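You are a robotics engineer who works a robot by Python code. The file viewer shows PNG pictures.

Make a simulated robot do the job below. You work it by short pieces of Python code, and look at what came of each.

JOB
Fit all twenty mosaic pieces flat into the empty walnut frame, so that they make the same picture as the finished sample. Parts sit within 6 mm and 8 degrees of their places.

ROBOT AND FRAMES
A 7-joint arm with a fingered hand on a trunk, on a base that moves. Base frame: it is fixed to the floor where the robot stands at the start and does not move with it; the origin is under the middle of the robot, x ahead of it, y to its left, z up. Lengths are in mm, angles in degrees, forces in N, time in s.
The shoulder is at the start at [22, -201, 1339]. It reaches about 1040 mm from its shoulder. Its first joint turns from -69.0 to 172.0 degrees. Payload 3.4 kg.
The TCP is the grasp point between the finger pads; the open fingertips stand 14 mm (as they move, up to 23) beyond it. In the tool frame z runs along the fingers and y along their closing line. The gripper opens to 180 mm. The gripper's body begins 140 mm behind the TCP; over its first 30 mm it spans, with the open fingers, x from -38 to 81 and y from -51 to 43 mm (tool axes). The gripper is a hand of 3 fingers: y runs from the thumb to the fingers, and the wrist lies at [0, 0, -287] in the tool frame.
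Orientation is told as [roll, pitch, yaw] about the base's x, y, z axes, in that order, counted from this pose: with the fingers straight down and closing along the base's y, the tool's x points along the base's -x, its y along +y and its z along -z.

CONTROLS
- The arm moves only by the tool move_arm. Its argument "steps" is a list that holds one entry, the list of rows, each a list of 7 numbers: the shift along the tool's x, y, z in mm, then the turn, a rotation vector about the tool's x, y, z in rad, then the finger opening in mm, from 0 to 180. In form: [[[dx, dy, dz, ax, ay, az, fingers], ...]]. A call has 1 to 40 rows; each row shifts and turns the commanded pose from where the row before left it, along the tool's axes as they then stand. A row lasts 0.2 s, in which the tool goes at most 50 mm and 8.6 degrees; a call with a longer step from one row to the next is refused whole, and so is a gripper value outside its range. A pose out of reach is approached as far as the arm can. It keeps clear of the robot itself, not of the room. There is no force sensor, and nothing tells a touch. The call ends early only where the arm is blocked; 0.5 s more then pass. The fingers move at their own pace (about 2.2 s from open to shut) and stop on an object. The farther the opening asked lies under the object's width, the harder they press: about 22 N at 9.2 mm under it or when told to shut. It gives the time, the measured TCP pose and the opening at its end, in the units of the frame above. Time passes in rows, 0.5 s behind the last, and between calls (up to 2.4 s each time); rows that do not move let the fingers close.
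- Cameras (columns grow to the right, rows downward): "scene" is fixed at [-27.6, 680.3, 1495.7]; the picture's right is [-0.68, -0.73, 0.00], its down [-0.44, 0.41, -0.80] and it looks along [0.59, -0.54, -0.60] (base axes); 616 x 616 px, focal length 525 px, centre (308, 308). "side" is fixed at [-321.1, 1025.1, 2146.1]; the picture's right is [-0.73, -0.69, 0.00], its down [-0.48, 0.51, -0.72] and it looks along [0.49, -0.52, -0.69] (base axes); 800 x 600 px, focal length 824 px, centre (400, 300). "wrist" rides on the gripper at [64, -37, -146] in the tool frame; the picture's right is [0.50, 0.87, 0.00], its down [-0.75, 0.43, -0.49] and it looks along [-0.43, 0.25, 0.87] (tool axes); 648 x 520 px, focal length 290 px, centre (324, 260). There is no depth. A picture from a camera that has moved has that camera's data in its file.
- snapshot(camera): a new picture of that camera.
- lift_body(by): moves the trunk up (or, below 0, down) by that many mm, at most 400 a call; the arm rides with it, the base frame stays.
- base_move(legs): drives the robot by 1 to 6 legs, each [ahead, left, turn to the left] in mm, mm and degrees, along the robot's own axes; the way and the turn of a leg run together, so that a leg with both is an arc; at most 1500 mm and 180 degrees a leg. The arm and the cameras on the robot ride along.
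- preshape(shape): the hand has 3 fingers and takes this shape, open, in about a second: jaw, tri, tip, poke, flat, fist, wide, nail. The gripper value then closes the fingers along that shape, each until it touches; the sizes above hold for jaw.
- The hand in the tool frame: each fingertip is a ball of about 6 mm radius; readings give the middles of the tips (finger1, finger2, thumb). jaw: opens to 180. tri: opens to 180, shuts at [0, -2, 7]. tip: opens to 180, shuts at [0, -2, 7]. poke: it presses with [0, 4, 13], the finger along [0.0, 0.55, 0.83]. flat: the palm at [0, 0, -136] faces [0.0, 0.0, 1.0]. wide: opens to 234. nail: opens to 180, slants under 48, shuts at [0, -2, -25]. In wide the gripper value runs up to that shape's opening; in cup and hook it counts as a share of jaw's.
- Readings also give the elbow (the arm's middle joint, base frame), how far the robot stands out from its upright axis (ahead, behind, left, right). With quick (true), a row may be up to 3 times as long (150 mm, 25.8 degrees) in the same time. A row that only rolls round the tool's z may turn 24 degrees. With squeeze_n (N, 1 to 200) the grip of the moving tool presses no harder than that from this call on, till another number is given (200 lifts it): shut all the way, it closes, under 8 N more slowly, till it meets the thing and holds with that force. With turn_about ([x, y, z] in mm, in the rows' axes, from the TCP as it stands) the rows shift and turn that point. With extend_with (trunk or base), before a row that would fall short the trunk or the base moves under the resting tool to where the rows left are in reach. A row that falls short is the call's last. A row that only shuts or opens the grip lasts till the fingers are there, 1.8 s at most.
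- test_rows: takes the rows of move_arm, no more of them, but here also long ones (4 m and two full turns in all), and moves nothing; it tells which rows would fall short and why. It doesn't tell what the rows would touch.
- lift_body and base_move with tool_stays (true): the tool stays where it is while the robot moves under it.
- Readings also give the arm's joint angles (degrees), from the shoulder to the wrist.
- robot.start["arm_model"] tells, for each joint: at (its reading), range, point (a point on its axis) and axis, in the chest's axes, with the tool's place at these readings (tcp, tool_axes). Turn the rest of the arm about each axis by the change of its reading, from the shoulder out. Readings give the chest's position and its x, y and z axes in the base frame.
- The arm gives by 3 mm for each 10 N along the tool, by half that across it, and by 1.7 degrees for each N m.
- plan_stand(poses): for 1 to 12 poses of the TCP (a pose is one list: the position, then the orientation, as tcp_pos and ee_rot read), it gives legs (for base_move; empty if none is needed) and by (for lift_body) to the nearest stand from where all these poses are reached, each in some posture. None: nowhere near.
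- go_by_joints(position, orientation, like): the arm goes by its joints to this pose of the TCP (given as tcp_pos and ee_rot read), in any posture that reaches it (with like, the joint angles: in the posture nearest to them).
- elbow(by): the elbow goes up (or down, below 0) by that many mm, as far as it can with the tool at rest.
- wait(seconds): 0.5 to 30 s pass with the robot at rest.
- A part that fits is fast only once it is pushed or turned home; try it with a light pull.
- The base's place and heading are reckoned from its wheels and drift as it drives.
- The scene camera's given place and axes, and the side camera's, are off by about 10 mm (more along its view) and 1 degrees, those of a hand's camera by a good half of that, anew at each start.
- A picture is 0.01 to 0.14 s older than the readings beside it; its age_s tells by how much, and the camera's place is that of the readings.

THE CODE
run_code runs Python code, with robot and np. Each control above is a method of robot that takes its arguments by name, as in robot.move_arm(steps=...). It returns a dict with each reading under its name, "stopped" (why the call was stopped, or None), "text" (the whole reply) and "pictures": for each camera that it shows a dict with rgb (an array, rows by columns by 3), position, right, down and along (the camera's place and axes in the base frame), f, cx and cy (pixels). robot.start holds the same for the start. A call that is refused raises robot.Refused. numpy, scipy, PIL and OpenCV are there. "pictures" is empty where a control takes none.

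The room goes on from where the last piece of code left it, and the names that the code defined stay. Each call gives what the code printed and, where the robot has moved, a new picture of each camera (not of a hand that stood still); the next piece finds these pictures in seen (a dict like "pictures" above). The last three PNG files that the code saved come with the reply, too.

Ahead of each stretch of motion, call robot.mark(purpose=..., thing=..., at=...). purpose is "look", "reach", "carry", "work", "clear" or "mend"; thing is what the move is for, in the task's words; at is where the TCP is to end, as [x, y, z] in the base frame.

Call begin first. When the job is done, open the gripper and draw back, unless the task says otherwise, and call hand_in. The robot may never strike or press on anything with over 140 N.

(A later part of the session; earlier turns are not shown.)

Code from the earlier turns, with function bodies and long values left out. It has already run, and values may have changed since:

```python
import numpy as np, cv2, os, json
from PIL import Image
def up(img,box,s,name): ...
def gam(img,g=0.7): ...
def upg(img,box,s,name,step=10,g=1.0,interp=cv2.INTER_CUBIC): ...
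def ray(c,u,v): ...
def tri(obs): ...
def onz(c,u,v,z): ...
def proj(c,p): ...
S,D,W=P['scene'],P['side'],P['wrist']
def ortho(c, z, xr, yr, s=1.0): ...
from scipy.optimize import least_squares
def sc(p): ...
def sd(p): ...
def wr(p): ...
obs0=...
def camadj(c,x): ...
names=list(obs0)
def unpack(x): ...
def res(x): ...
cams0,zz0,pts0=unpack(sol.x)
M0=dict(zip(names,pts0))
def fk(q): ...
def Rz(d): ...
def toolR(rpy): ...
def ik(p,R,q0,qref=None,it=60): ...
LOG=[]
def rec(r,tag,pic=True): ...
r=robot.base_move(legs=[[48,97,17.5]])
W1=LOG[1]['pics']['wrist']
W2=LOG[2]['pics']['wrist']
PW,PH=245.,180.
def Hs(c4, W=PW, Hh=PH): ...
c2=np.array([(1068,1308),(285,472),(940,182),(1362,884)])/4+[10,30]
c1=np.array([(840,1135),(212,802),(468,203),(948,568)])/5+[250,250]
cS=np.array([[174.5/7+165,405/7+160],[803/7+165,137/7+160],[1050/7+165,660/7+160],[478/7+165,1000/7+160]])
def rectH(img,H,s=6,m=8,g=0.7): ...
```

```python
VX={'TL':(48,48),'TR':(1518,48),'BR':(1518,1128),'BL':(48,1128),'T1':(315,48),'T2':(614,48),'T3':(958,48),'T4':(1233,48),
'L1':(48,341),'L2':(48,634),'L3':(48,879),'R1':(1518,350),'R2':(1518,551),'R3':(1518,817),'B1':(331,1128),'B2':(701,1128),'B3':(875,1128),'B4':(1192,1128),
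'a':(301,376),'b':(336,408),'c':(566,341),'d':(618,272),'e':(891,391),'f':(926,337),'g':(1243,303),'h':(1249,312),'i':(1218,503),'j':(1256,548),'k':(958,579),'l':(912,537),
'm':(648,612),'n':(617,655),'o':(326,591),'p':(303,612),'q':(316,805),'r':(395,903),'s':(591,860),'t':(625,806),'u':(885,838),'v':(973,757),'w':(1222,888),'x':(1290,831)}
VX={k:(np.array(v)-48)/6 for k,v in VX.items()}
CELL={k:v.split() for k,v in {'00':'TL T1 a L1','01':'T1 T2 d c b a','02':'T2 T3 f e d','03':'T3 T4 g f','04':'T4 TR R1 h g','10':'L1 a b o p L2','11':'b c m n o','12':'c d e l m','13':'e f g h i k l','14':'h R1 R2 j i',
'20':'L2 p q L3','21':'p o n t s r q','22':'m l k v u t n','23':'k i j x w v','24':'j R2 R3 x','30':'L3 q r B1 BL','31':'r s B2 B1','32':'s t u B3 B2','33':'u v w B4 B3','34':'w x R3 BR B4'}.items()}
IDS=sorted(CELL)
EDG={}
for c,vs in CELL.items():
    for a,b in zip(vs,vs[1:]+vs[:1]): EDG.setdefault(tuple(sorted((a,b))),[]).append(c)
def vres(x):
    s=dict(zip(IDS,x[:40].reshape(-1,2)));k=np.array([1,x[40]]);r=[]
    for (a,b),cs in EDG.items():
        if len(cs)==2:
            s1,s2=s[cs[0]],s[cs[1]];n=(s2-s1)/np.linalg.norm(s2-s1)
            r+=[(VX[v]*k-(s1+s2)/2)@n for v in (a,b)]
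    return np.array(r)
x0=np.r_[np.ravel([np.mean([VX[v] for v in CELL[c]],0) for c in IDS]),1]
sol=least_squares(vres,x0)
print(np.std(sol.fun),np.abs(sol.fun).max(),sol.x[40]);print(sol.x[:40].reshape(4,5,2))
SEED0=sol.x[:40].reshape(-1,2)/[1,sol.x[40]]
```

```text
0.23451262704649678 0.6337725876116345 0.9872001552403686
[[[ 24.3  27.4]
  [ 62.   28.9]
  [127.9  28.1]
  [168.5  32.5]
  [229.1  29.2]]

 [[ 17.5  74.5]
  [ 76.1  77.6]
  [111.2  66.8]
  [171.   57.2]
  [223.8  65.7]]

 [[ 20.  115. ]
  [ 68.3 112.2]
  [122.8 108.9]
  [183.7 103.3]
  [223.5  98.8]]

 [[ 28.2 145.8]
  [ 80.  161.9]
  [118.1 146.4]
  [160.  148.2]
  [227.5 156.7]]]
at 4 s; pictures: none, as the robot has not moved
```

```python
lib = r'''
import numpy as np, cv2
from scipy.spatial.transform import Rotation as Rot
from scipy.ndimage import map_coordinates, gaussian_filter1d
def R2(t):
    c,s=np.cos(np.radians(t)),np.sin(np.radians(t)); return np.array([[c,-s],[s,c]])
def isect(l1,l2):
    return np.linalg.solve(np.array([l1[0],l2[0]]),np.array([l1[1],l2[1]]))
# picture-plane coords: a to the picture's right, b up, origin at the picture's centre
def cell_lines(c,seeds,pw,ph):
    vs=CELL[c];L=[]
    for a,b in zip(vs,vs[1:]+vs[:1]):
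        cs=EDG[tuple(sorted((a,b)))]
        if len(cs)==2:
            o=cs[0] if cs[1]==c else cs[1]
            s1,s2=seeds[IDS.index(c)],seeds[IDS.index(o)];n=(s2-s1)/np.hypot(*(s2-s1));L.append((n,n@(s1+s2)/2,o))
        else:
            m=(VX[a]+VX[b])/2
            if m[1]<.1: L.append((np.array([0,1.]),ph/2,'T'))
            elif m[1]>179.9: L.append((np.array([0,-1.]),ph/2,'B'))
            elif m[0]<.1: L.append((np.array([-1.,0]),pw/2,'L'))
            else: L.append((np.array([1.,0]),pw/2,'R'))
    return L
def cell_poly(c,seeds,pw,ph,ins=0):
    L=cell_lines(c,seeds,pw,ph)
    N=np.array([l[0] for l in L]);d=np.array([l[1] for l in L])-ins
    N0=np.roll(N,1,0);d0=np.roll(d,1)
    det=N0[:,0]*N[:,1]-N0[:,1]*N[:,0]
    return np.stack([(d0*N[:,1]-d*N0[:,1])/det,(N0[:,0]*d-N[:,0]*d0)/det],-1)   # clockwise
def centroid(p):
    q=np.roll(p,-1,0);cr=p[:,0]*q[:,1]-q[:,0]*p[:,1];return ((p+q)*cr[:,None]).sum(0)/(3*cr.sum())
def samp(img,xy):
    m=(xy-0.5).astype(np.float32)
    return cv2.remap(img,m[...,0],m[...,1],cv2.INTER_CUBIC,borderMode=cv2.BORDER_REPLICATE)
def labimg(rgb):
    l=cv2.cvtColor(rgb.astype(np.float32)/255,cv2.COLOR_RGB2Lab); return l
def measure(lab,p0,p1,w=2.5,mask=None,kind='edge',step=2.0,trim=2.0,sign=0,ming=1.2,wl=None,wr=None):
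    """edge points along image segment p0-p1; normal n=(dy,-dx); returns points, strength"""
    d=p1-p0;L=np.hypot(*d)
    if L<2*trim+1 or L>3000: return np.zeros((0,2)),np.zeros(0)
    t=d/L;n=np.array([t[1],-t[0]])
    s=np.linspace(trim,L-trim,max(2,int((L-2*trim)/step)+1))
    base=p0+s[:,None]*t
    H,Wd=lab.shape[:2]
    ok=(base[:,0]>4)&(base[:,0]<Wd-4)&(base[:,1]>4)&(base[:,1]<H-4)
    base=base[ok]
    if mask is not None and len(base): base=base[mask[base[:,1].astype(int),base[:,0].astype(int)]==0]
    if len(base)==0: return np.zeros((0,2)),np.zeros(0)
    wl=w if wl is None else wl; wr=w if wr is None else wr
    o=np.arange(-wl-1.5,wr+1.51,0.25)
    tt=(-1,0,1) if kind=='edge' else (-2,-1,0,1,2)
    pr=np.mean([samp(lab,base[:,None,:]+k*t+o[None,:,None]*n) for k in tt],0)
    if kind=='edge':
        g=gaussian_filter1d(pr,2.0,axis=1,order=1,mode='nearest')*4
        G=np.sqrt((g**2).sum(-1))
        if sign: G=G*(g[...,0]*sign>0)
    else:
        G=np.maximum(gaussian_filter1d(pr[...,0],3.0,axis=1,order=2,mode='nearest')*16,0)
    inner=G[:,6:-6];i=inner.argmax(1)+6;r=np.arange(len(base))
    a,b,c=G[r,i-1],G[r,i],G[r,i+1]
    good=(b>=a)&(b>=c)&(b>ming)
    off=o[i]+0.25*np.clip(0.5*(a-c)/np.minimum(a-2*b+c,-1e-9),-.5,.5)
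    return (base+off[:,None]*n)[good],b[good]
'''
open('lib1.py','w').write(lib); exec(lib)
SEEDS=np.stack([SEED0[:,0]-122.5,90-SEED0[:,1]],-1)
CEN={c:centroid(cell_poly(c,SEEDS,245,180)) for c in IDS}
# texture of the sample, 2 px/mm, lighthouse corner filled from the scene picture
tA=rectH(W2['rgb'],Hs(c2),s=2,m=0,g=0.75);tB=rectH(S['rgb'],Hs(cS),s=2,m=0,g=0.8)
TEX=tA.copy();TEX[:128,365:]=tB[:128,365:]
def texat(ab): return samp(TEX,np.stack([(ab[...,0]+122.5)*2,(90-ab[...,1])*2],-1))
S0,D0=cams0[0],cams0[1]
def initpose(c,cam,xy,z=829):
    poly=cell_poly(c,SEEDS,245,180)-CEN[c]
    g=np.arange(-42,42.1,1.0);A,B=np.meshgrid(g,g)
    gi=np.arange(-54,54.1,1.0);X,Y=np.meshgrid(gi+xy[0],gi+xy[1])
    im=samp(gam(cam['rgb'],0.8),proj(cam,np.stack([X,Y,np.full_like(X,z)],-1))).astype(np.float32)
    im=labimg(im);best=(1e18,)
    for th in range(0,360,3):
        ab=np.stack([A,B],-1)@R2(th)
        t=labimg(texat(ab+CEN[c]))
        m=np.zeros(A.shape,np.uint8);cv2.fillPoly(m,[np.round((poly@R2(th).T+42)*16).astype(np.int32)],1,shift=4)
        t[...,0]=t[...,0]*0.9+13;t[...,1:]*=0.85
        rr=cv2.matchTemplate(im,t,cv2.TM_SQDIFF,mask=np.dstack([m]*3).astype(np.float32))/m.sum()
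        i=np.unravel_index(rr.argmin(),rr.shape)
        if rr[i]<best[0]: best=(rr[i],xy[0]+i[1]-12,xy[1]+i[0]-12,th)
    return best
PP={}
for c in IDS:
    b=initpose(c,S0 if c!='21' else W1,M0[c][:2]); PP[c]=np.array(b[1:],float); print(c,np.round(b,1))
def place(poly,pose): return poly@R2(pose[2]).T+pose[:2]
def z3(p,z): return np.c_[p,np.full(len(p),z)]
a=ortho(S0,829,(300,900),(-420,540),1.6).copy()
for c in IDS:
    q=place(cell_poly(c,SEEDS,245,180)-CEN[c],PP[c])
    uv=np.stack([(540-q[:,1])*1.6,(900-q[:,0])*1.6],-1)
    cv2.polylines(a,[np.round(uv*16).astype(np.int32)],True,(255,0,0),1,cv2.LINE_AA,4)
    cv2.putText(a,c,tuple(uv.max(0).astype(int)),0,0.6,(255,255,0),2)
Image.fromarray(a).save('a.png')
```

```text
00 [228.1 743.9 446.6 189. ]
01 [196.6 667.7 332.6 333. ]
02 [214.8 561.2 385.3 198. ]
03 [201.7 452.2 374.1 186. ]
04 [  90.8  576.5 -142.6   72. ]
10 [ 261.4  472.5 -183.1  180. ]
11 [ 413.1  631.8 -295.4  198. ]
12 [482.6 358.2 401.1 171. ]
13 [452.7 761.9 298.7 165. ]
14 [ 282.4  397.1 -150.1  327. ]
20 [235.4 515.3 468.1  81. ]
21 [  37.2  819.8 -137.9  186. ]
22 [601.2 654.7 427.  234. ]
23 [ 423.4  704.6 -124.8  177. ]
24 [ 403.7  539.9 -300.4   78. ]
30 [ 233.2  391.9 -237.1  246. ]
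31 [ 272.   470.4 -369.2   69. ]
32 [ 406.7  813.6 -285.9  261. ]
33 [330.4 513.3 278.1 255. ]
34 [298.1 378.9 295.8   9. ]
at 4 s; pictures: a.png
```

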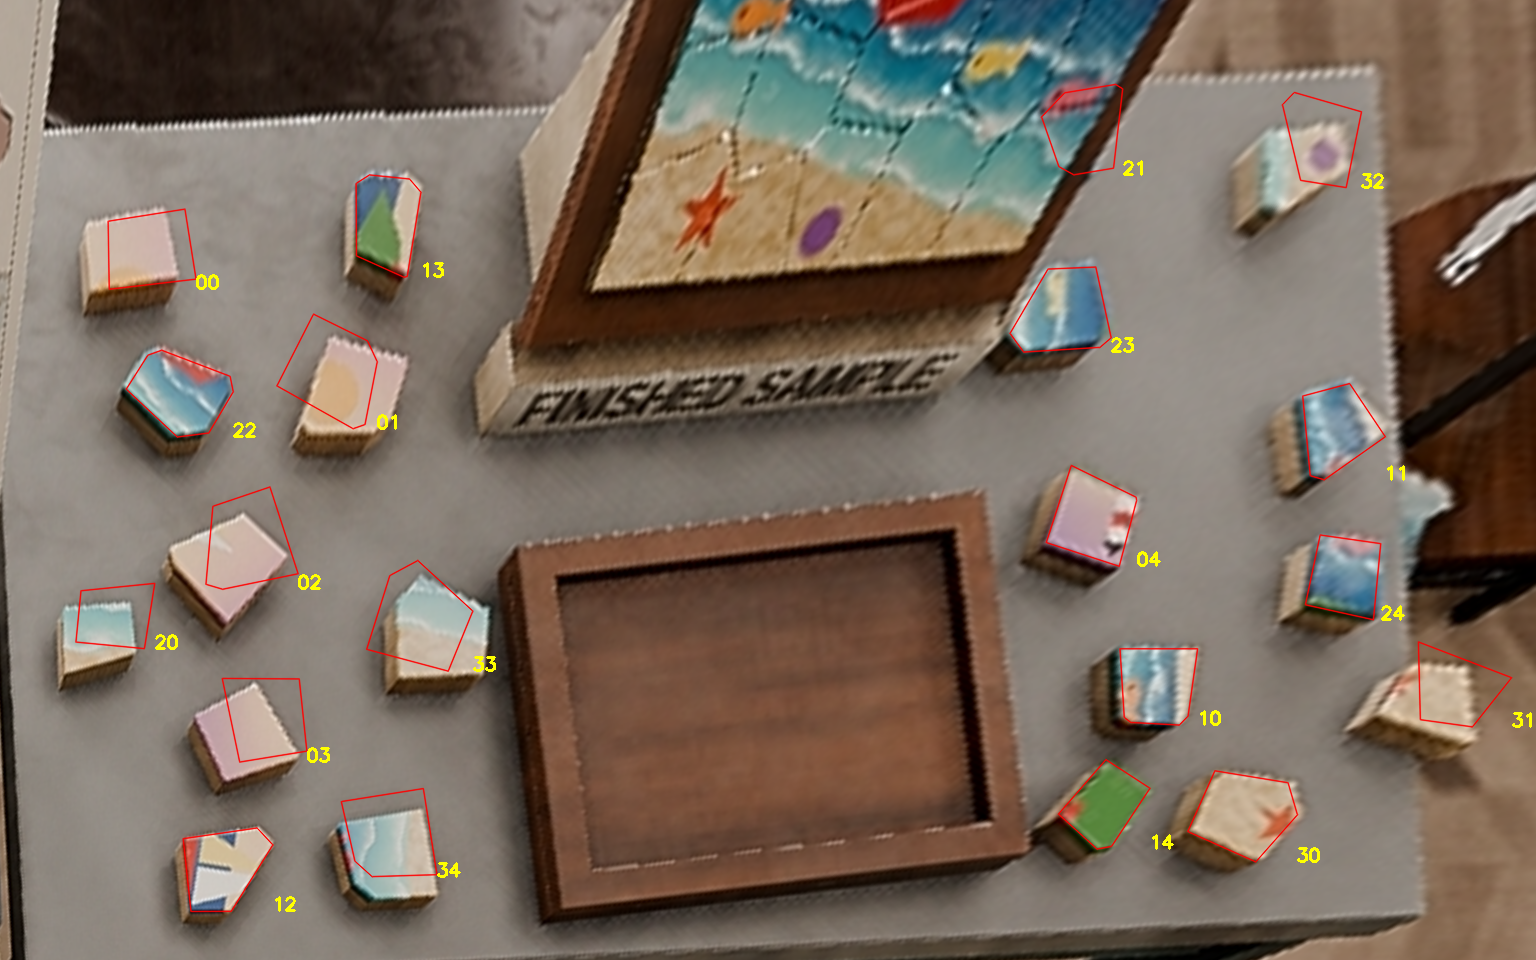

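```python
def initpose2(c,cam,xy,z=829,rng=4,ths=range(0,360,2)):
    poly=cell_poly(c,SEEDS,245,180)-CEN[c]
    g=np.arange(-42,42.1,1.0);A,B=np.meshgrid(g,g)
    gi=np.arange(-42-rng,42.1+rng,1.0);X,Y=np.meshgrid(gi+xy[0],gi+xy[1])
    im=labimg(samp(gam(cam['rgb'],0.8),proj(cam,np.stack([X,Y,np.full_like(X,z)],-1))).astype(np.float32))
    best=[]
    for th in ths:
        ab=np.stack([A,B],-1)@R2(th)
        t=labimg(texat(ab+CEN[c]))
        m=np.zeros(A.shape,np.uint8);cv2.fillPoly(m,[np.round((poly@R2(th).T+42)*16).astype(np.int32)],1,shift=4)
        mi=cv2.erode(m,np.ones((3,3)))>0; ring=(cv2.dilate(m,np.ones((7,7)))>0)&(cv2.dilate(m,np.ones((3,3)))==0)
        tt=t[mi];tt=tt-tt.mean(0)
        for dy in range(0,2*rng+1,1):
            for dx in range(0,2*rng+1,1):
                w=im[dy:dy+85,dx:dx+85];ii=w[mi];mu=ii.mean(0);ii=ii-mu
                s=((ii-0.8*tt)**2).sum(1).mean()+4*(w[ring][:,0].mean())
                best.append((s,xy[0]+dx-rng,xy[1]+dy-rng,th))
    best.sort(); b=best[0]
    alt=[x for x in best if abs((x[3]-b[3]+180)%360-180)>25][0]
    return b,alt
for c in ('00','01','02','03','20','31','32','33','34'):
    b,alt=initpose2(c,S0,M0[c][:2],rng=3,ths=range(0,360,3)); PP[c]=np.array(b[1:],float); print(c,np.round(b,1),np.round(alt,1))
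a=ortho(S0,829,(300,900),(-420,540),1.6).copy()
for c in IDS:
    q=place(cell_poly(c,SEEDS,245,180)-CEN[c],PP[c])
    uv=np.stack([(540-q[:,1])*1.6,(900-q[:,0])*1.6],-1)
    cv2.polylines(a,[np.round(uv*16).astype(np.int32)],True,(255,0,0),1,cv2.LINE_AA,4)
    cv2.putText(a,c,tuple(uv.max(0).astype(int)),0,0.6,(255,255,0),2)
Image.fromarray(a).save('a.png')
```

```text
00 [238.4 743.9 458.6 192. ] [331.5 744.9 459.6   9. ]
01 [219.9 656.7 318.6 255. ] [332.9 655.7 318.6 228. ]
02 [185.6 547.2 397.3 138. ] [266.5 548.2 399.3 243. ]
03 [210.9 441.2 387.1  24. ] [292.4 443.2 388.1 300. ]
20 [215.  503.3 481.1 273. ] [342.  506.3 481.1 246. ]
31 [ 215.8  461.4 -356.2  252. ] [ 316.9  461.4 -360.2  138. ]
32 [ 296.7  798.6 -273.9    9. ] [ 390.7  803.6 -274.9  342. ]
33 [200.8 504.3 265.1 273. ] [345.  506.3 266.1 246. ]
34 [191.7 364.9 295.8   9. ] [341.6 367.9 294.8 342. ]
at 4 s; pictures: a.png
```

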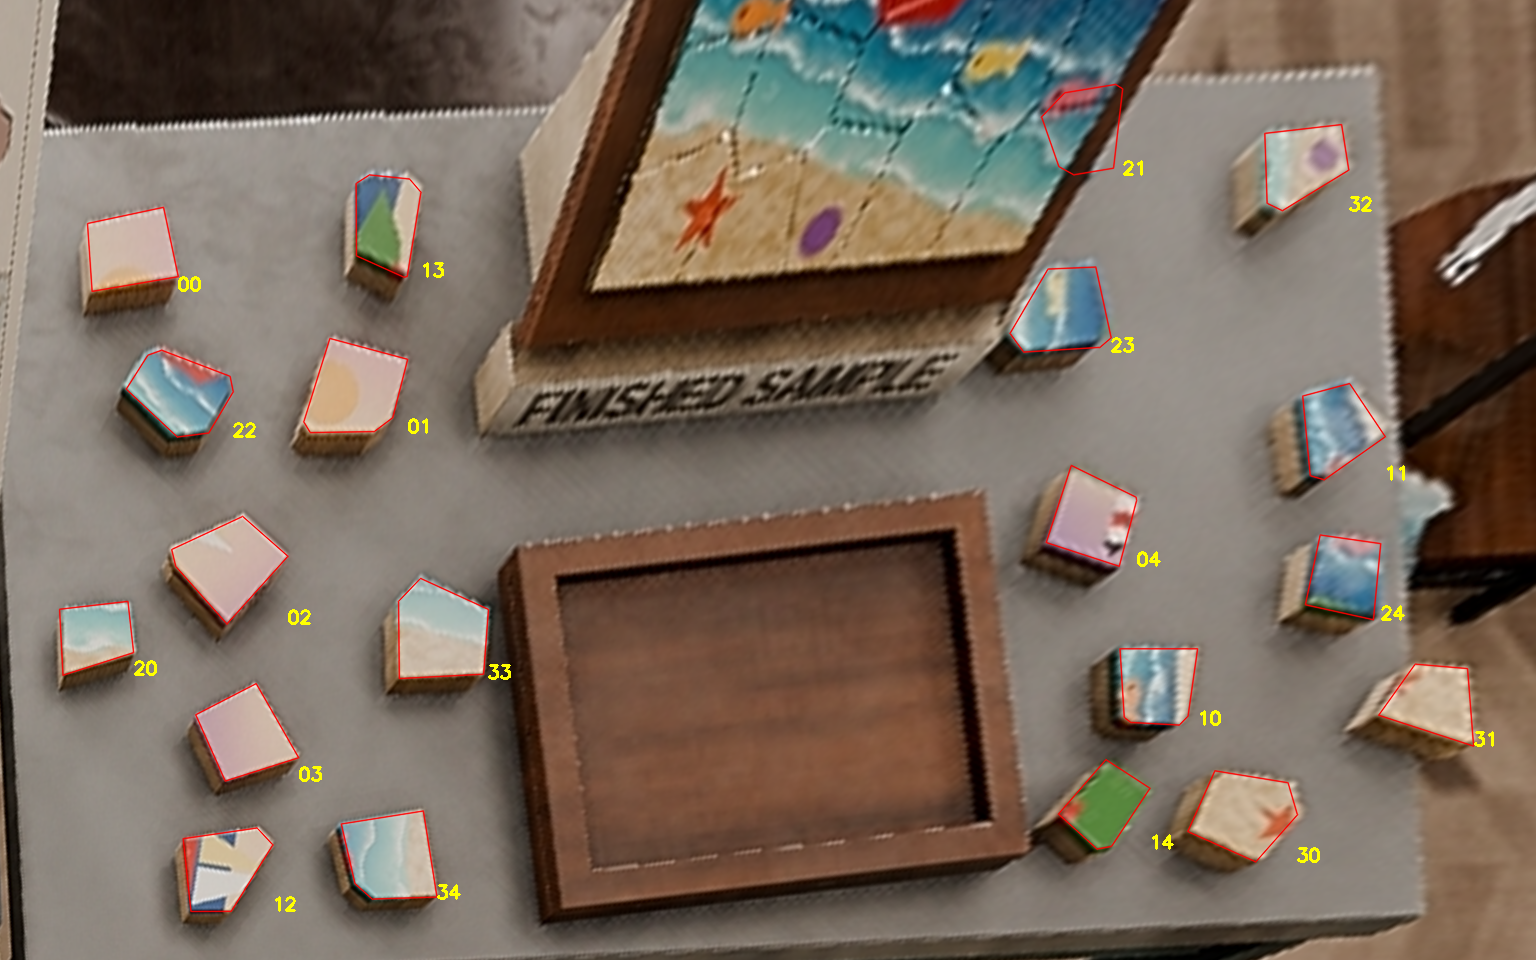

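```python
import itertools
def grasps(c,seeds,pw,ph,rho=6.0):
    poly=cell_poly(c,seeds,pw,ph,0.2)-CEN[c];n=len(poly)
    T=np.roll(poly,-1,0)-poly;Ln=np.hypot(*T.T);T=T/Ln[:,None];N=np.stack([-T[:,1],T[:,0]],-1);d=(N*poly).sum(1)
    out=[]
    for phi in range(0,120):
        ang=np.radians(phi+np.array([0,120,240]));E=np.stack([np.cos(ang),np.sin(ang)],-1)
        cand=[[i for i in range(n) if N[i]@E[k]>0.6 and Ln[i]>9] for k in range(3)]
        for tr in itertools.product(*cand):
            tr=list(tr)
            if len(set(tr))<3: continue
            A=np.c_[N[tr],(N[tr]*E).sum(1)]
            if abs(np.linalg.det(A))<1e-3: continue
            s=np.linalg.solve(A,d[tr]+rho);cc,r=s[:2],s[2]
            cp=cc+r*E-rho*N[tr];u=((cp-poly[tr])*T[tr]).sum(1);mg=np.minimum(u,Ln[tr]-u).min()
            if mg<2: continue
            off=np.degrees(np.arccos((N[tr]*E).sum(1)))
            # friction needed for the best internal force
            best=99
            for gx in np.arange(-16,17,2.):
                G=np.stack([np.full(17,gx),np.arange(-16,17,2.)],-1)+cc
                v=cp[None]-G[:,None];v/=np.linalg.norm(v,axis=2)[...,None]
                cr=v[:,:,0]*np.roll(v,-1,1)[:,:,1]-v[:,:,1]*np.roll(v,-1,1)[:,:,0]
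                a=np.degrees(np.arccos(np.clip((v*N[tr]).sum(2),-1,1))).max(1)+99*(cr.min(1)<0.3)
                best=min(best,a.min())
            sc_=off.max()+0.3*best+2.5*max(0,8-mg)+0.5*np.hypot(*cc)
            out.append(dict(score=sc_,phi=phi,c=cc,r=r,off=off,mg=mg,need=best,tr=tr,cp=cp))
    out.sort(key=lambda g:g['score']);return out
GR={c:grasps(c,SEEDS,245,180) for c in IDS}
def show_gr(c,k=3):
    seen_=[]
    for g in GR[c]:
        if all(abs((g['phi']-p+60)%120-60)>12 for p in seen_):
            seen_.append(g['phi']);print(c,'score %.0f phi %d r %.1f mg %.1f need %.0f'%(g['score'],g['phi'],g['r'],g['mg'],g['need']),g['c'],g['off'])
            if len(seen_)>=k:break
a=cv2.resize(TEX,None,fx=3,fy=3).copy()
def px(p): return tuple(np.round([(p[0]+122.5)*6,(90-p[1])*6]).astype(int))
for c in IDS:
    show_gr(c);g=GR[c][0]
    cv2.polylines(a,[np.array([px(p) for p in cell_poly(c,SEEDS,245,180)])],True,(0,0,0),1)
    for k in range(3):
        e=np.array([np.cos(np.radians(g['phi']+120*k)),np.sin(np.radians(g['phi']+120*k))])
        cv2.line(a,px(CEN[c]+g['c']),px(CEN[c]+g['c']+g['r']*e),(255,255,255),2);cv2.circle(a,px(CEN[c]+g['c']+g['r']*e),36,(255,0,0),1)
Image.fromarray(a).save('a.png')
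```

```text
00 score 32 phi 88 r 31.3 mg 8.2 need 9 [-0.2  0.1] [ 2.  28.  29.7]
00 score 35 phi 29 r 32.0 mg 8.7 need 12 [-0.4  0.2] [31.3 31.   7.1]
00 score 56 phi 75 r 32.2 mg 6.5 need 25 [3.3 0.3] [15.  15.  42.7]
01 score 31 phi 76 r 33.3 mg 3.6 need 2 [1.5 0.4] [14.  18.3  6. ]
01 score 39 phi 29 r 35.9 mg 5.7 need 11 [1.5 2.8] [28.3 28.7 16.9]
01 score 42 phi 89 r 34.2 mg 6.0 need 17 [-1.  -1.4] [ 1.  31.3  7. ]
02 score 20 phi 109 r 31.2 mg 10.9 need 2 [0.  0.1] [19.  18.   4.6]
02 score 37 phi 69 r 36.2 mg 4.0 need 13 [ 1.5 -4.2] [21.   8.3 16.6]
02 score 38 phi 2 r 32.0 mg 11.5 need 15 [-0.2  2.5] [ 8.4 32.   5. ]
03 score 32 phi 63 r 31.7 mg 7.6 need 8 [1.7 0.7] [27.   9.4 27.2]
03 score 58 phi 118 r 34.0 mg 2.5 need 18 [-2.8 -1. ] [28.  37.8  5.2]
03 score 61 phi 76 r 32.7 mg 3.0 need 24 [ 0.2 -2.7] [14.  22.4 40.2]
04 score 48 phi 119 r 32.4 mg 2.1 need 8 [-3.8  1. ] [29.  22.9  1. ]
04 score 58 phi 83 r 33.3 mg 2.5 need 17 [ 2.  -3.8] [ 7.  19.8 37. ]
10 score 41 phi 58 r 30.1 mg 2.6 need 7 [ 1.9 -0.3] [23.9  2.  24.5]
11 score 19 phi 2 r 27.7 mg 11.7 need 7 [-0.4  1.6] [15.2 16.1 15.4]
11 score 36 phi 109 r 28.9 mg 10.3 need 23 [ 1.5 -0.2] [ 3.1 28.4 28.2]
11 score 40 phi 43 r 30.6 mg 4.7 need 13 [-1.7  2.8] [25.8 13.9 25.6]
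12 score 18 phi 61 r 27.3 mg 16.8 need 4 [-0.2 -2.3] [ 6.  16.2 15.9]
12 score 36 phi 74 r 27.8 mg 10.8 need 16 [ 1.9 -3.7] [ 7.   3.2 28.9]
12 score 37 phi 48 r 28.2 mg 11.1 need 20 [-2.3 -0.9] [19.  29.2  2.9]
13 score 31 phi 71 r 27.5 mg 12.0 need 6 [-6.  -1.6] [24.8  1.8 25.7]
13 score 43 phi 10 r 29.1 mg 10.8 need 17 [5.8 0.5] [19.2 34.2 35.3]
13 score 57 phi 58 r 28.2 mg 3.9 need 20 [-6.3  1.1] [37.8 11.2 12.7]
14 score 30 phi 56 r 26.7 mg 12.3 need 7 [-2.7  0.3] [25.9  5.2 26.5]
14 score 46 phi 117 r 28.5 mg 5.4 need 14 [1.7 0.4] [35.1 32.5  3. ]
14 score 49 phi 43 r 27.3 mg 6.9 need 20 [-1.8  2.9] [38.9  7.8 13.5]
20 score 27 phi 69 r 26.4 mg 9.5 need 7 [-0.8  0.3] [24.5  9.  24.3]
20 score 50 phi 56 r 27.0 mg 6.1 need 20 [0.1 3. ] [37.5  4.  11.3]
20 score 52 phi 82 r 27.3 mg 5.4 need 23 [-1.6 -2.4] [11.5 22.  37.3]
21 score 19 phi 60 r 29.2 mg 9.3 need 4 [-0.9 -1.4] [17.4  3.4 16.8]
21 score 27 phi 92 r 30.4 mg 4.8 need 7 [ 2.5 -3.8] [14.6  8.3  6.8]
21 score 37 phi 47 r 30.0 mg 8.4 need 20 [-1.3  0.6] [30.4 16.4  3.8]
22 score 22 phi 4 r 29.3 mg 11.3 need 2 [ 4.1 -0.3] [ 1.3 18.9 18.9]
22 score 37 phi 43 r 34.3 mg 3.6 need 14 [0.3 4.6] [ 4.4 17.2 20.1]
22 score 39 phi 17 r 30.1 mg 9.1 need 18 [3.7 1.9] [11.7 31.9  5.9]
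23 score 13 phi 116 r 29.8 mg 13.4 need 4 [-1.   1.8] [10.7  6.4 10.5]
23 score 30 phi 9 r 30.4 mg 10.2 need 14 [-2.2  3. ] [ 2.5 23.7  6.6]
23 score 30 phi 103 r 30.8 mg 8.2 need 21 [0.2 0.5] [ 2.3 19.4 23.5]
24 score 31 phi 94 r 29.3 mg 8.1 need 9 [ 0.1 -0.9] [ 4.5 27.5 26. ]
24 score 52 phi 31 r 31.5 mg 3.8 need 15 [-0.5  2.1] [31.  35.5  2.9]
24 score 63 phi 107 r 30.2 mg 2.7 need 25 [-2.9 -0.5] [17.5 40.5 13. ]
30 score 26 phi 46 r 35.1 mg 5.0 need 4 [0.8 3.3] [ 5.7 14.  16. ]
30 score 27 phi 6 r 32.5 mg 8.7 need 8 [ 1.5 -0.8] [23.5 21.3 24. ]
30 score 40 phi 84 r 34.1 mg 2.9 need 3 [-2.  -3.4] [20.7 24.  18.5]
31 score 22 phi 33 r 27.9 mg 4.5 need 3 [-0.8  3.6] [10.5  9.5  3. ]
31 score 39 phi 118 r 29.3 mg 7.8 need 18 [1.3 0.5] [14.8 32.  24.5]
31 score 39 phi 46 r 28.8 mg 4.7 need 20 [0.4 3.4] [23.5  3.5 16. ]
32 score 21 phi 100 r 27.5 mg 15.8 need 7 [0.6 2.5] [17.1 17.5 17.6]
32 score 36 phi 87 r 27.8 mg 13.5 need 13 [2.8 0.8] [ 4.1  4.5 30.6]
32 score 41 phi 113 r 28.8 mg 7.8 need 24 [-1.8  4.2] [30.1 30.5  4.6]
33 score 19 phi 46 r 33.4 mg 10.4 need 5 [ 0.9 -0.4] [16.4 11.6 16. ]
33 score 29 phi 5 r 37.1 mg 8.3 need 9 [-1.5  1.2] [12.3  8.1 25. ]
33 score 37 phi 59 r 33.8 mg 7.2 need 13 [ 1.9 -2.9] [ 3.4  1.4 29. ]
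34 score 22 phi 14 r 32.4 mg 6.2 need 2 [-0.6  1.1] [14.  5. 16.]
34 score 47 phi 1 r 33.2 mg 3.4 need 17 [-2.3 -1.1] [ 1.  8. 29.]
at 4 s; pictures: a.png
```

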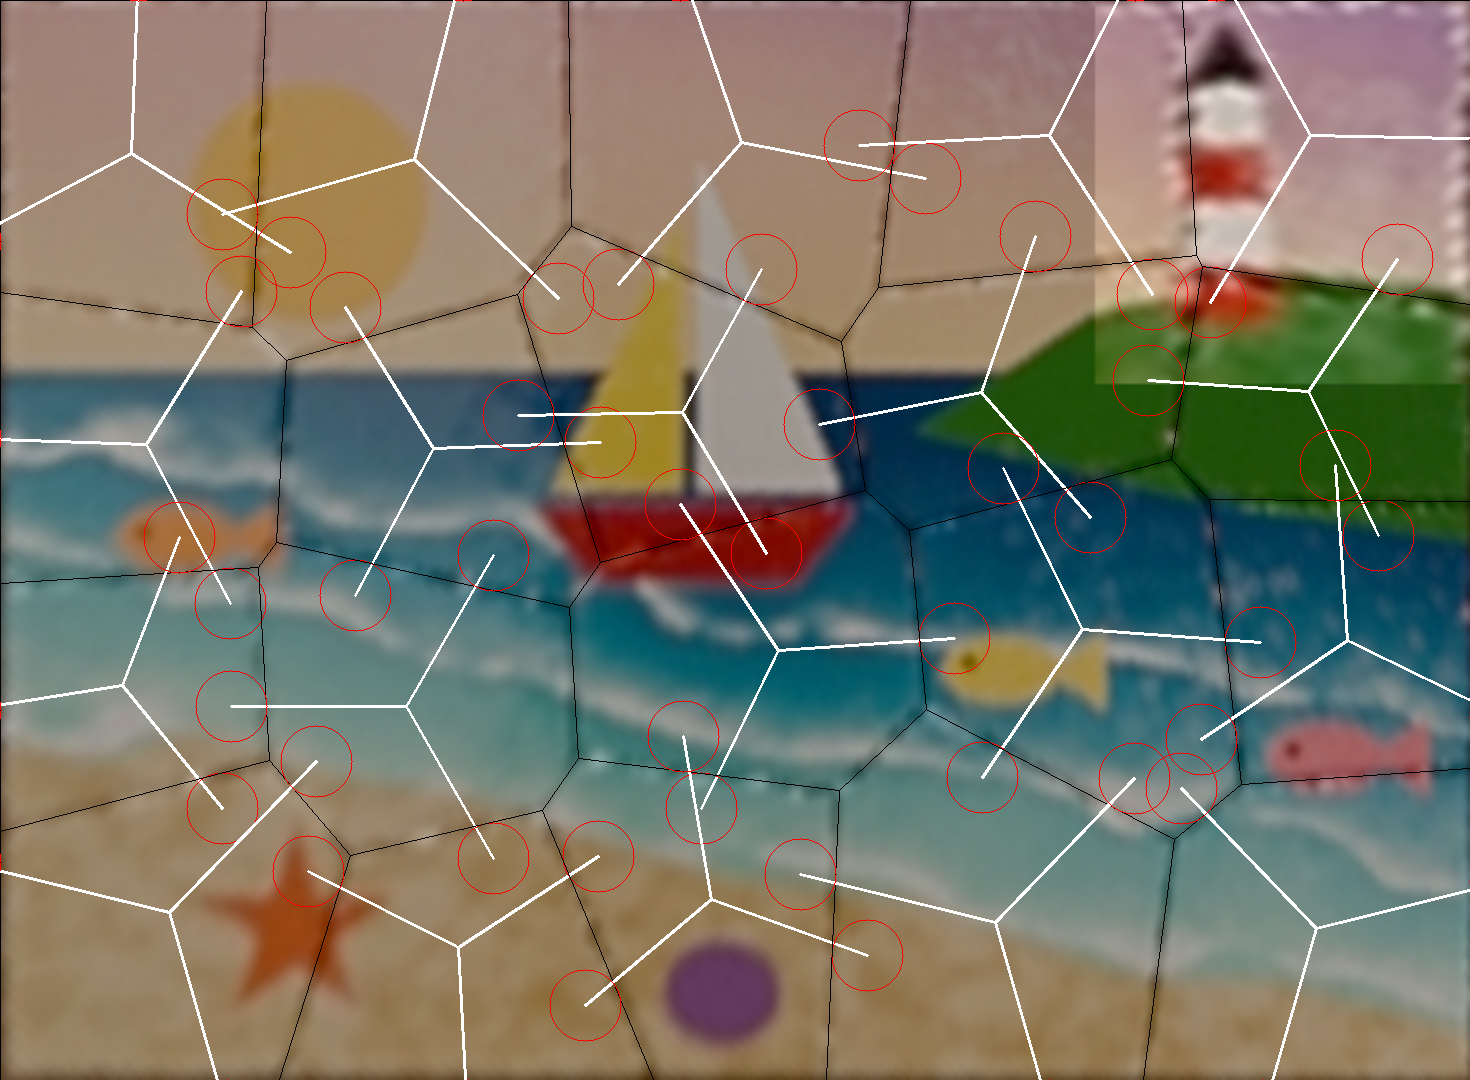

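```python
lib2 = r'''
CAM_T=np.array([64.,-37,-146]); 
_t=np.radians(29.55)
CAM_R=np.array([[0.5,np.sqrt(3)/2,0],[-np.sqrt(3)/2*np.cos(_t),0.5*np.cos(_t),-np.sin(_t)],[-np.sqrt(3)/2*np.sin(_t),0.5*np.sin(_t),np.cos(_t)]]).T
def rv(v): return Rot.from_rotvec(np.radians(v)).as_matrix()
def linefit(pts,p0,p1,thr=0.45,minn=3):
    if len(pts)<minn: return None
    d=p1-p0;L=np.hypot(*d);t=d/L;n=np.array([t[1],-t[0]])
    s=(pts-p0)@t;o=(pts-p0)@n
    best=None;k=len(s)
    idx=np.unique(np.linspace(0,k-1,min(k,14)).astype(int))
    for ii,i in enumerate(idx):
        for j in idx[ii+1:]:
            b=(o[j]-o[i])/(s[j]-s[i])
            if abs(b)>0.12: continue
            r=np.abs(o-o[i]-b*(s-s[i]));sc_=np.minimum(r/thr,1.3)**2
            sc_=sc_.sum()
            if best is None or sc_<best[0]: best=(sc_,r<thr*1.3)
    if best is None: return None
    inl=best[1]
    for _ in range(2):
        if inl.sum()<minn: return None
        co=np.polyfit(s[inl],o[inl],1);r=o-np.polyval(co,s);inl=np.abs(r)<thr*1.3
    if inl.sum()<minn or inl.mean()<0.45: return None
    m,sd_=s[inl].mean(),s[inl].std();ss=np.array([m-sd_,m+sd_])
    sig=np.sqrt(0.13**2+(r[inl].var()+0.04)/(inl.sum()/3))
    return p0+ss[:,None]*t+np.polyval(co,ss)[:,None]*n,sig,int(inl.sum())
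def mkview(e,name='wrist',mask=None,tag=None):
    c=e['pics'][name];v=dict(cam=c,kind=name,lab=labimg(c['rgb']),mask=mask,tag=tag or e.get('tag'))
    if name=='wrist':
        Rc=np.array([c['right'],c['down'],c['along']]).T;U,_,Vt=np.linalg.svd(Rc);Rc=U@Vt
        v['Rc']=Rc@CAM_R.T; v['pc']=np.array(c['position'])-v['Rc']@CAM_T       # tool pose told by the camera data
        v['Rr']=toolR(e['ee_rot']); v['pr']=np.array(e['tcp_pos'])            # tool pose told by the readings
        v['R']=Rot.from_matrix([v['Rc'],v['Rr']]).mean().as_matrix(); v['p']=(v['pc']+v['pr'])/2
    return v
def toolpose(v,d): return rv(d[3:])@v['R'],v['p']+d[:3]
def wcam(R,p,mount,fs=0.):
    Rc=R@rv(mount[3:])@CAM_R
    return dict(position=p+R@(CAM_T+mount[:3]),right=Rc[:,0],down=Rc[:,1],along=Rc[:,2],f=289.6*(1+fs),cx=324.,cy=260.)
def getcam(v,d,G):
    if v['kind']=='wrist':
        c=wcam(*toolpose(v,d),G['mount'],G['fs'][0])
    else:
        c=camadj(v['cam'],np.r_[d[:3],np.radians(d[3:])])
    c['rgb']=v['cam']['rgb'];return c
def rect(w,h): return np.array([[-w,h],[w,h],[w,-h],[-w,-h]])/2.
def ring(p): return np.stack([p,np.roll(p,-1,0)],1)
def polys(G): return {c:cell_poly(c,G['seeds'].reshape(-1,2),*G['pic'],G['ins'][0])-CEN[c] for c in IDS}
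SEAMS=[(cs[0],[l[2] for l in cell_lines(cs[0],SEEDS,245,180)].index(cs[1])) for k,cs in EDG.items() if len(cs)==2]
def segs(G):
    o={};PL=polys(G);zt,th,zf,zfl=G['z']
    for c in IDS:
        q=place(PL[c],G['p'+c]);o['t'+c]=ring(z3(q,zt+th));o['b'+c]=ring(z3(q,zt))
    fi,fo=place(rect(*G['fdim'][:2]),G['frame']),place(rect(*G['fdim'][2:]),G['frame'])
    o['fi']=ring(z3(fi,zt+zf));o['fo']=ring(z3(fo,zt+zf));o['ff']=ring(z3(fi,zt+zfl));o['fb']=ring(z3(fo,zt))
    sp=G['sample'];Rs=Rz(sp[3])@rv([sp[4],0,0])@Rz(sp[5])
    f=lambda p:z3(p,0)@Rs.T+sp[:3]
    o['so']=ring(f(rect(*(G['pic']-2*G['ins'][0]))))
    full={c:ring(f(cell_poly(c,G['seeds'].reshape(-1,2),*G['pic']))) for c in IDS}
    o['ss']=np.array([full[c][i] for c,i in SEAMS])
    return o
def facing(seg,cam,up=np.array([0,0,1.])):
    d=seg[1]-seg[0];n=np.cross(up,d);n/=np.linalg.norm(n)      # outward normal of a clockwise ring
    return n@(cam['position']-seg.mean(0))
def segwidth(cam,top,bot):
    a=proj(cam,top);b=proj(cam,bot).mean(0);t=a[1]-a[0];t/=np.hypot(*t);return abs((b-a[0])@np.array([t[1],-t[0]]))
def infront(cam,seg): return ((seg-cam['position'])@cam['along']>30).all()
def meas_view(v,cam,SG,objs,w=2.5):
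    out=[]
    def add(key,i,ww,scale=1.,**kw):
        sg=SG[key][i]
        if not infront(cam,sg): return
        a=proj(cam,sg);pts,_=measure(v['lab'],a[0],a[1],ww,v['mask'],**kw);lf=linefit(pts,a[0],a[1],minn=3 if kw.get('kind','edge')=='edge' else 5)
        if lf: out.append((key,i,lf[0],lf[1]*scale,lf[2]))
    for ob in objs:
        if ob in IDS:
            for i,sg in enumerate(SG['t'+ob]):
                if not infront(cam,sg): continue
                if facing(sg,cam)>0:
                    sw=segwidth(cam,sg,SG['b'+ob][i])
                    if sw>3.5:
                        add('t'+ob,i,min(w,sw/2),1.3); add('b'+ob,i,min(w,sw/2),3)
                    elif sw<0.4: add('t'+ob,i,w,1.3)
                else: add('t'+ob,i,w)
        elif ob=='frame':
            for i in range(4):
                for key,low,sgn in (('fi','ff',-1),('fo','fb',1)):
                    sg=SG[key][i]
                    if not infront(cam,sg): continue
                    if sgn*facing(sg,cam)>0:
                        sw=segwidth(cam,sg,SG[low][i])
                        if sw>3: add(key,i,min(w,sw/2),1.3,ming=0.6); add(low,i,min(w,sw/2),3,ming=0.5)
                    else: add(key,i,w,1.3,ming=0.6)
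        elif ob=='sample':
            for i in range(4): add('so',i,w,1.5)
            if v['kind']=='wrist':
                for i in range(len(SEAMS)): add('ss',i,min(w,1.5),1.8,kind='ridge',ming=0.5)
    return out
def pdist(cam,seg,pts):
    a=proj(cam,seg);t=a[:,1]-a[:,0];t/=np.linalg.norm(t,axis=1)[:,None];n=np.stack([t[:,1],-t[:,0]],-1)
    return ((pts-a[:,:1])*n[:,None]).sum(-1)
def solveBA(G,views,MS,free,priors,nit=6,verbose=True):
    keys=[k for k in free];sizes=[len(G[k]) for k in keys]
    def setx(x):
        H=dict(G);i=0
        for k,s in zip(keys,sizes): H[k]=x[i:i+s];i+=s
        return H
    pk={n:(np.array([m[2] for m in ms]),np.array([m[3] for m in ms])) for n,ms in MS.items() if ms}
    def resid(x):
        H=setx(x);SG=segs(H);r=[]
        for n,(pts,sig) in pk.items():
            cam=getcam(views[n],H['v'+n],H);sg=np.array([SG[m[0]][m[1]] for m in MS[n]])
            r.append((pdist(cam,sg,pts)/sig[:,None]).ravel())
        r=np.concatenate(r);return r,priors(H)
    x=np.concatenate([G[k] for k in keys]).astype(float)
    for it in range(nit):
        r,p=resid(x)
        if it%3==0:
            J=np.zeros((len(r)+len(p),len(x)));f0=np.r_[r,p]
            for i in range(len(x)):
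                y=x.copy();y[i]+=1e-4;J[:,i]=(np.concatenate(resid(y))-f0)/1e-4
        f=np.r_[r,p];dx=np.zeros(len(x))
        for _ in range(8):
            rr=(f+J@dx)[:len(r)];w=np.r_[1/(1+(rr/2.0)**2),np.ones(len(p))]
            if it==0 and _==0: w[:]=1
            A=J.T@(J*w[:,None])+1e-4*np.eye(len(x));dx=-np.linalg.solve(A,J.T@(w*f))
        x=x+dx
    r,p=resid(x);H=setx(x);sd=setx(np.sqrt(np.diag(np.linalg.inv(A))))
    if verbose: print('n',len(r),'med',np.median(np.abs(r)).round(2),'out',(np.abs(r)>3).mean().round(3),'prior',(p**2).sum().round(1))
    return H,{k:sd[k] for k in keys}
def draw(v,cam,SG,ms,name,s=2,box=None,keys=None):
    img=gam(v['cam']['rgb'],0.7);box=box or (0,0,img.shape[1],img.shape[0]);x0,y0,x1,y1=box
    a=cv2.resize(img[y0:y1,x0:x1],None,fx=s,fy=s,interpolation=cv2.INTER_CUBIC).copy()
    f=lambda p:tuple(np.round(((p-[x0,y0])*s-0.5)*16).astype(int).tolist())
    for k,sg in SG.items():
        if (keys and k not in keys) or (not keys and k[0]=='b'): continue
        for e in sg:
            if infront(cam,e):
                q=proj(cam,e)
                if np.abs(q).max()<3000: cv2.line(a,f(q[0]),f(q[1]),(255,0,0),1,cv2.LINE_AA,4)
    for m in ms:
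        for p in m[2]: cv2.circle(a,f(p),28,(0,255,0) if m[0][0]!='b' else (255,255,0),-1,cv2.LINE_AA,4)
    if v['mask'] is not None:
        mk=cv2.resize(v['mask'][y0:y1,x0:x1],None,fx=s,fy=s,interpolation=cv2.INTER_NEAREST)
        cs,_=cv2.findContours(mk,cv2.RETR_LIST,cv2.CHAIN_APPROX_SIMPLE);cv2.drawContours(a,cs,-1,(0,0,255),1)
    if name: Image.fromarray(a).save(name)
    return a
'''
open('lib2.py','w').write(lib2); exec(lib2)
MOPEN=np.zeros((520,648),np.uint8)
for pl in ([(117,152),(124,136),(149,127),(172,137),(181,156),(160,190),(127,243),(155,360),(189,478),(192,505),(240,492),(302,484),(306,380),(303,360),(308,343),(320,337),(332,343),(337,360),(335,380),(340,484),(400,493),(443,507),(452,480),(470,360),(499,244),(484,184),(458,160),(466,138),(490,127),(514,135),(524,155),(523,170),(548,209),(566,217),(572,258),(567,300),(563,520),(60,520),(56,236),(62,214),(85,207),(124,170)],):
    cv2.fillPoly(MOPEN,[np.array(pl)],1)
MOPEN=cv2.dilate(MOPEN,np.ones((7,7),np.uint8))
VW={'S':mkview(LOG[0],'scene'),'D':mkview(LOG[0],'side'),'0':mkview(LOG[0],mask=MOPEN),'1':mkview(LOG[1],mask=MOPEN),'2':mkview(LOG[2],mask=MOPEN)}
G=dict(mount=np.zeros(6),fs=np.zeros(1),seeds=SEEDS.ravel().copy(),pic=np.array([245.,180]),ins=np.array([0.2]),z=np.array([811.,17,22,8]),
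 frame=np.array([458.8,60.8,-83.1]),fdim=np.array([248.,183,293,224]),sample=np.array([728,88,952,-85.5,51,0.]))
for c in IDS: G['p'+c]=PP[c].copy()
for n in VW: G['v'+n]=np.zeros(6)
# point-based start, with the three wrist views
def w1(p): return (140+p[0]/4,p[1]/4)
ptobs={'1':{'24':w1((625,283)),'11':w1((432,522)),'10':w1((1032,448)),'14':w1((1290,345)),'04':w1((860,743)),'32':w1((195,880)),'23':w1((640,988)),'21':w1((455,1132)),'oFR':w1((953,902)),'iFR':w1((1033,908)),'oNR':w1((1470,420)),
  'pTL':c1[0],'pTR':c1[1],'pBR':c1[2],'pBL':c1[3],'oNL':(605,240),'33':(599,289)},
 '2':{'pTL':c2[0],'pTR':c2[1],'pBR':c2[2],'pBL':c2[3],'21':(118,51),'01':(375,286),'22':(394,329),'00':(356.5,352),'02':(446,299),'33':(454,228),'oFL':(417,217),'iFL':(425,199),'iFR':(344,16),'oNL':(573.5,136),'iNL':(554,130),'20':(476.5,322),'tNL':(590.5,296)}}
def res2(x):
    H=dict(G);H['mount']=x[:6]
    cams={n:getcam(VW[n],x[6+6*i:12+6*i],H) for i,n in enumerate(VW)};zz=dict(zip('pftg',x[36:40]));pts=dict(zip(names,x[40:].reshape(-1,3)));r=[]
    for n,p in pts.items():
        o=obs0[n]
        for k,f,q in zip('SD0',(sc,sd,wr),o[1:]):
            if q: r+=list((proj(cams[k],p)-f(q))/0.7)
        for k in '12':
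            if n in ptobs[k]: r+=list((proj(cams[k],p)-ptobs[k][n])/0.7)
        if o[0]: r.append((p[2]-zz[o[0]])/0.3)
    r.append(zz['g']/5)
    r+=list(x[:36]/np.r_[4,4,4,.5,.5,.5,[10,10,10,1,1,1]*2,4,4,.5,.1,.1,.5,3,3,.5,.1,.1,.4,.4,.4,.4,.1,.1,.1])
    return np.array(r)
sol=least_squares(res2,np.r_[np.zeros(36),829,834,810,0,np.ravel([M0[n] for n in names])],x_scale='jac',loss='soft_l1')
np.set_printoptions(precision=2)
print(sol.cost,sol.x[:36].reshape(6,6),sol.x[36:40]);M1=dict(zip(names,sol.x[40:].reshape(-1,3)))
for n in names[20:]: print(n,M1[n])
for a,b in (('iFL','iFR'),('iNL','iNR'),('iFL','iNL'),('iFR','iNR'),('pTL','pTR'),('pBL','pBR'),('pTL','pBL'),('pTR','pBR'),('oFL','oFR'),('oFL','oNL')): print(a,b,np.linalg.norm(M1[a]-M1[b]).round(1))
X2=sol.x.copy()
```

```text
209.0041798471313 [[ -0.49  -0.66  -1.82  -0.35   0.07  -0.6 ]
 [-12.19   1.38  -7.14  -0.38   0.12  -0.82]
 [ 10.25   8.67  -8.17   0.04  -0.33  -0.48]
 [ -0.1   -1.93  -0.23   0.01   0.06  -0.2 ]
 [  1.61   0.41  -0.11  -0.04  -0.03  -0.04]
 [ -0.02  -0.     0.27   0.06   0.     0.03]] [824.94 830.13 808.8    0.45]
oFL [557.12 217.98 830.04]
oFR [590.76 -73.7  830.01]
oNR [368.1  -97.68 830.17]
oNL [335.12 191.12 830.21]
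iFL [539.04 194.46 830.1 ]
iFR [568.03 -51.89 830.26]
iNR [385.9  -76.73 830.14]
iNL [357.27 172.26 830.1 ]
tNR [ 340.13 -379.4   808.69]
tFR [ 885.19 -351.42  808.8 ]
tNL [298.04 516.11 808.9 ]
sTL [ 797.29  240.21 1032.72]
sTR [ 819.59  -55.75 1034.91]
sBL [666.45 224.96 847.11]
sBR [689.22 -70.5  847.91]
pTL [ 772.03  214.67 1025.62]
pTR [ 795.98  -33.91 1024.72]
pBL [667.15 205.46 874.8 ]
pBR [691.3  -43.36 875.11]
stL [649.23 226.35 808.8 ]
stBL [828.96 199.98 808.81]
legNR [ 341.83 -340.15    0.45]
iFL iFR 248.1
iNL iNR 250.6
iFL iNL 183.1
iFR iNR 183.8
pTL pTR 249.7
pBL pBR 250.0
pTL pBL 183.9
pTR pBR 182.8
oFL oFR 293.6
oFL oNL 223.6
at 4 s; pictures: none, as the robot has not moved
```

```python
G['mount']=X2[:6].copy()
for i,n in enumerate(VW): G['v'+n]=X2[6+6*i:12+6*i].copy()
G['z']=np.array([808.8,16.1,21.3,8.])
fc=np.mean([M1[k] for k in('iFL','iFR','iNL','iNR')],0);d=M1['iFR']-M1['iFL']+M1['iNR']-M1['iNL']
G['frame']=np.array([fc[0],fc[1],np.degrees(np.arctan2(d[1],d[0]))]);G['fdim']=np.array([249,183.4,293.5,225])
pc=np.mean([M1[k] for k in('pTL','pTR','pBL','pBR')],0);d=M1['pTR']-M1['pTL']+M1['pBR']-M1['pBL'];u=M1['pTR']+M1['pTL']-M1['pBR']-M1['pBL']
G['sample']=np.r_[pc,np.degrees(np.arctan2(d[1],d[0])),np.degrees(np.arctan2(u[2],np.hypot(u[0],u[1]))),0]
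G['pic']=np.array([250,183.6]);G['seeds']=(SEEDS*[250/245,183.6/180]).ravel()
for c in IDS: G['p'+c]=np.r_[PP[c][:2]+(M1[c]-M0[c])[:2],PP[c][2]]
G['p21'][:2]=M1['21'][:2]
OBJ={'S':[c for c in IDS if c!='21']+['frame','sample'],'D':[c for c in IDS if c not in('21','00')]+['frame','sample'],
 '0':['31','30','14','10','24','11','04','23','21','32','33','02','22','frame'],'1':['30','14','10','24','11','04','23','21','32','34','12','frame','sample'],
 '2':['21','23','01','22','00','02','33','20','frame','sample']}
def priors(H):
    r=[H['mount']/[4,4,4,.5,.5,.5],H['fs']/0.0005,(H['ins']-0.2)/0.5,[H['sample'][5]/0.2],(H['z'][3:]-8)/5]
    for n,v in VW.items():
        s=[10,10,10,1,1,1] if v['kind']!='wrist' else ([4,4,.4,.08,.08,.5] if n=='0' else [3,3,.4,.08,.08,.4] if n=='1' else [.4,.4,.4,.08,.08,.08])
        r.append(H['v'+n]/s)
    r.append((H['seeds']-(SEEDS*[250/245,183.6/180]).ravel())/5)
    return np.concatenate(r)
import time
t0=time.time()
for w in (2.5,2,1.5):
    SG=segs(G);MS={n:meas_view(v,getcam(v,G['v'+n],G),SG,OBJ[n],w) for n,v in VW.items()}
    G,SDv=solveBA(G,VW,MS,list(G),priors,nit=3)
def report():
    for k in ('mount','fs','pic','ins','z','frame','fdim','sample'): print(k,G[k],'+-',SDv.get(k))
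    for n in VW: print(n,G['v'+n],len(MS.get(n,[])))
report();print(time.time()-t0)
SG=segs(G)
for n,nm,box,s in (('2','a.png',(10,0,620,400),2.5),('1','b.png',(150,0,648,500),3),('S','c.png',(70,160,500,510),3.5)):
    draw(VW[n],getcam(VW[n],G['v'+n],G),SG,MS[n],nm,s,box)
```

```text
n 846 med 0.48 out 0.051 prior 9.2
n 830 med 0.45 out 0.033 prior 9.6
n 826 med 0.45 out 0.029 prior 9.9
mount [-0.94 -1.02 -2.07 -0.4   0.36 -0.44] +- [3.49 3.53 3.53 0.05 0.06 0.25]
fs [0.] +- [0.]
pic [249.81 183.71] +- [1.16 0.87]
ins [0.08] +- [0.04]
z [812.28  14.1   19.21  11.73] +- [4.36 0.17 0.2  0.41]
frame [461.34  59.73 -83.41] +- [3.19 3.17 0.25]
fdim [249.95 182.82 292.73 226.24] +- [1.17 0.88 1.35 1.05]
sample [731.12  84.65 950.22 -84.96  54.87   0.08] +- [3.77 3.69 4.02 0.26 0.11 0.08]
S [-11.05   0.12  -5.    -0.33   0.2   -0.87] 111
D [ 8.54  5.41 -7.93  0.13 -0.42 -0.51] 81
0 [-0.65 -1.78 -0.05 -0.03  0.03 -0.11] 64
1 [ 1.17  0.18 -0.14  0.01  0.02 -0.02] 79
2 [-0.01  0.01  0.21  0.04 -0.01  0.02] 78
5.658736228942871
at 4 s; pictures: a.png, b.png, c.png
```

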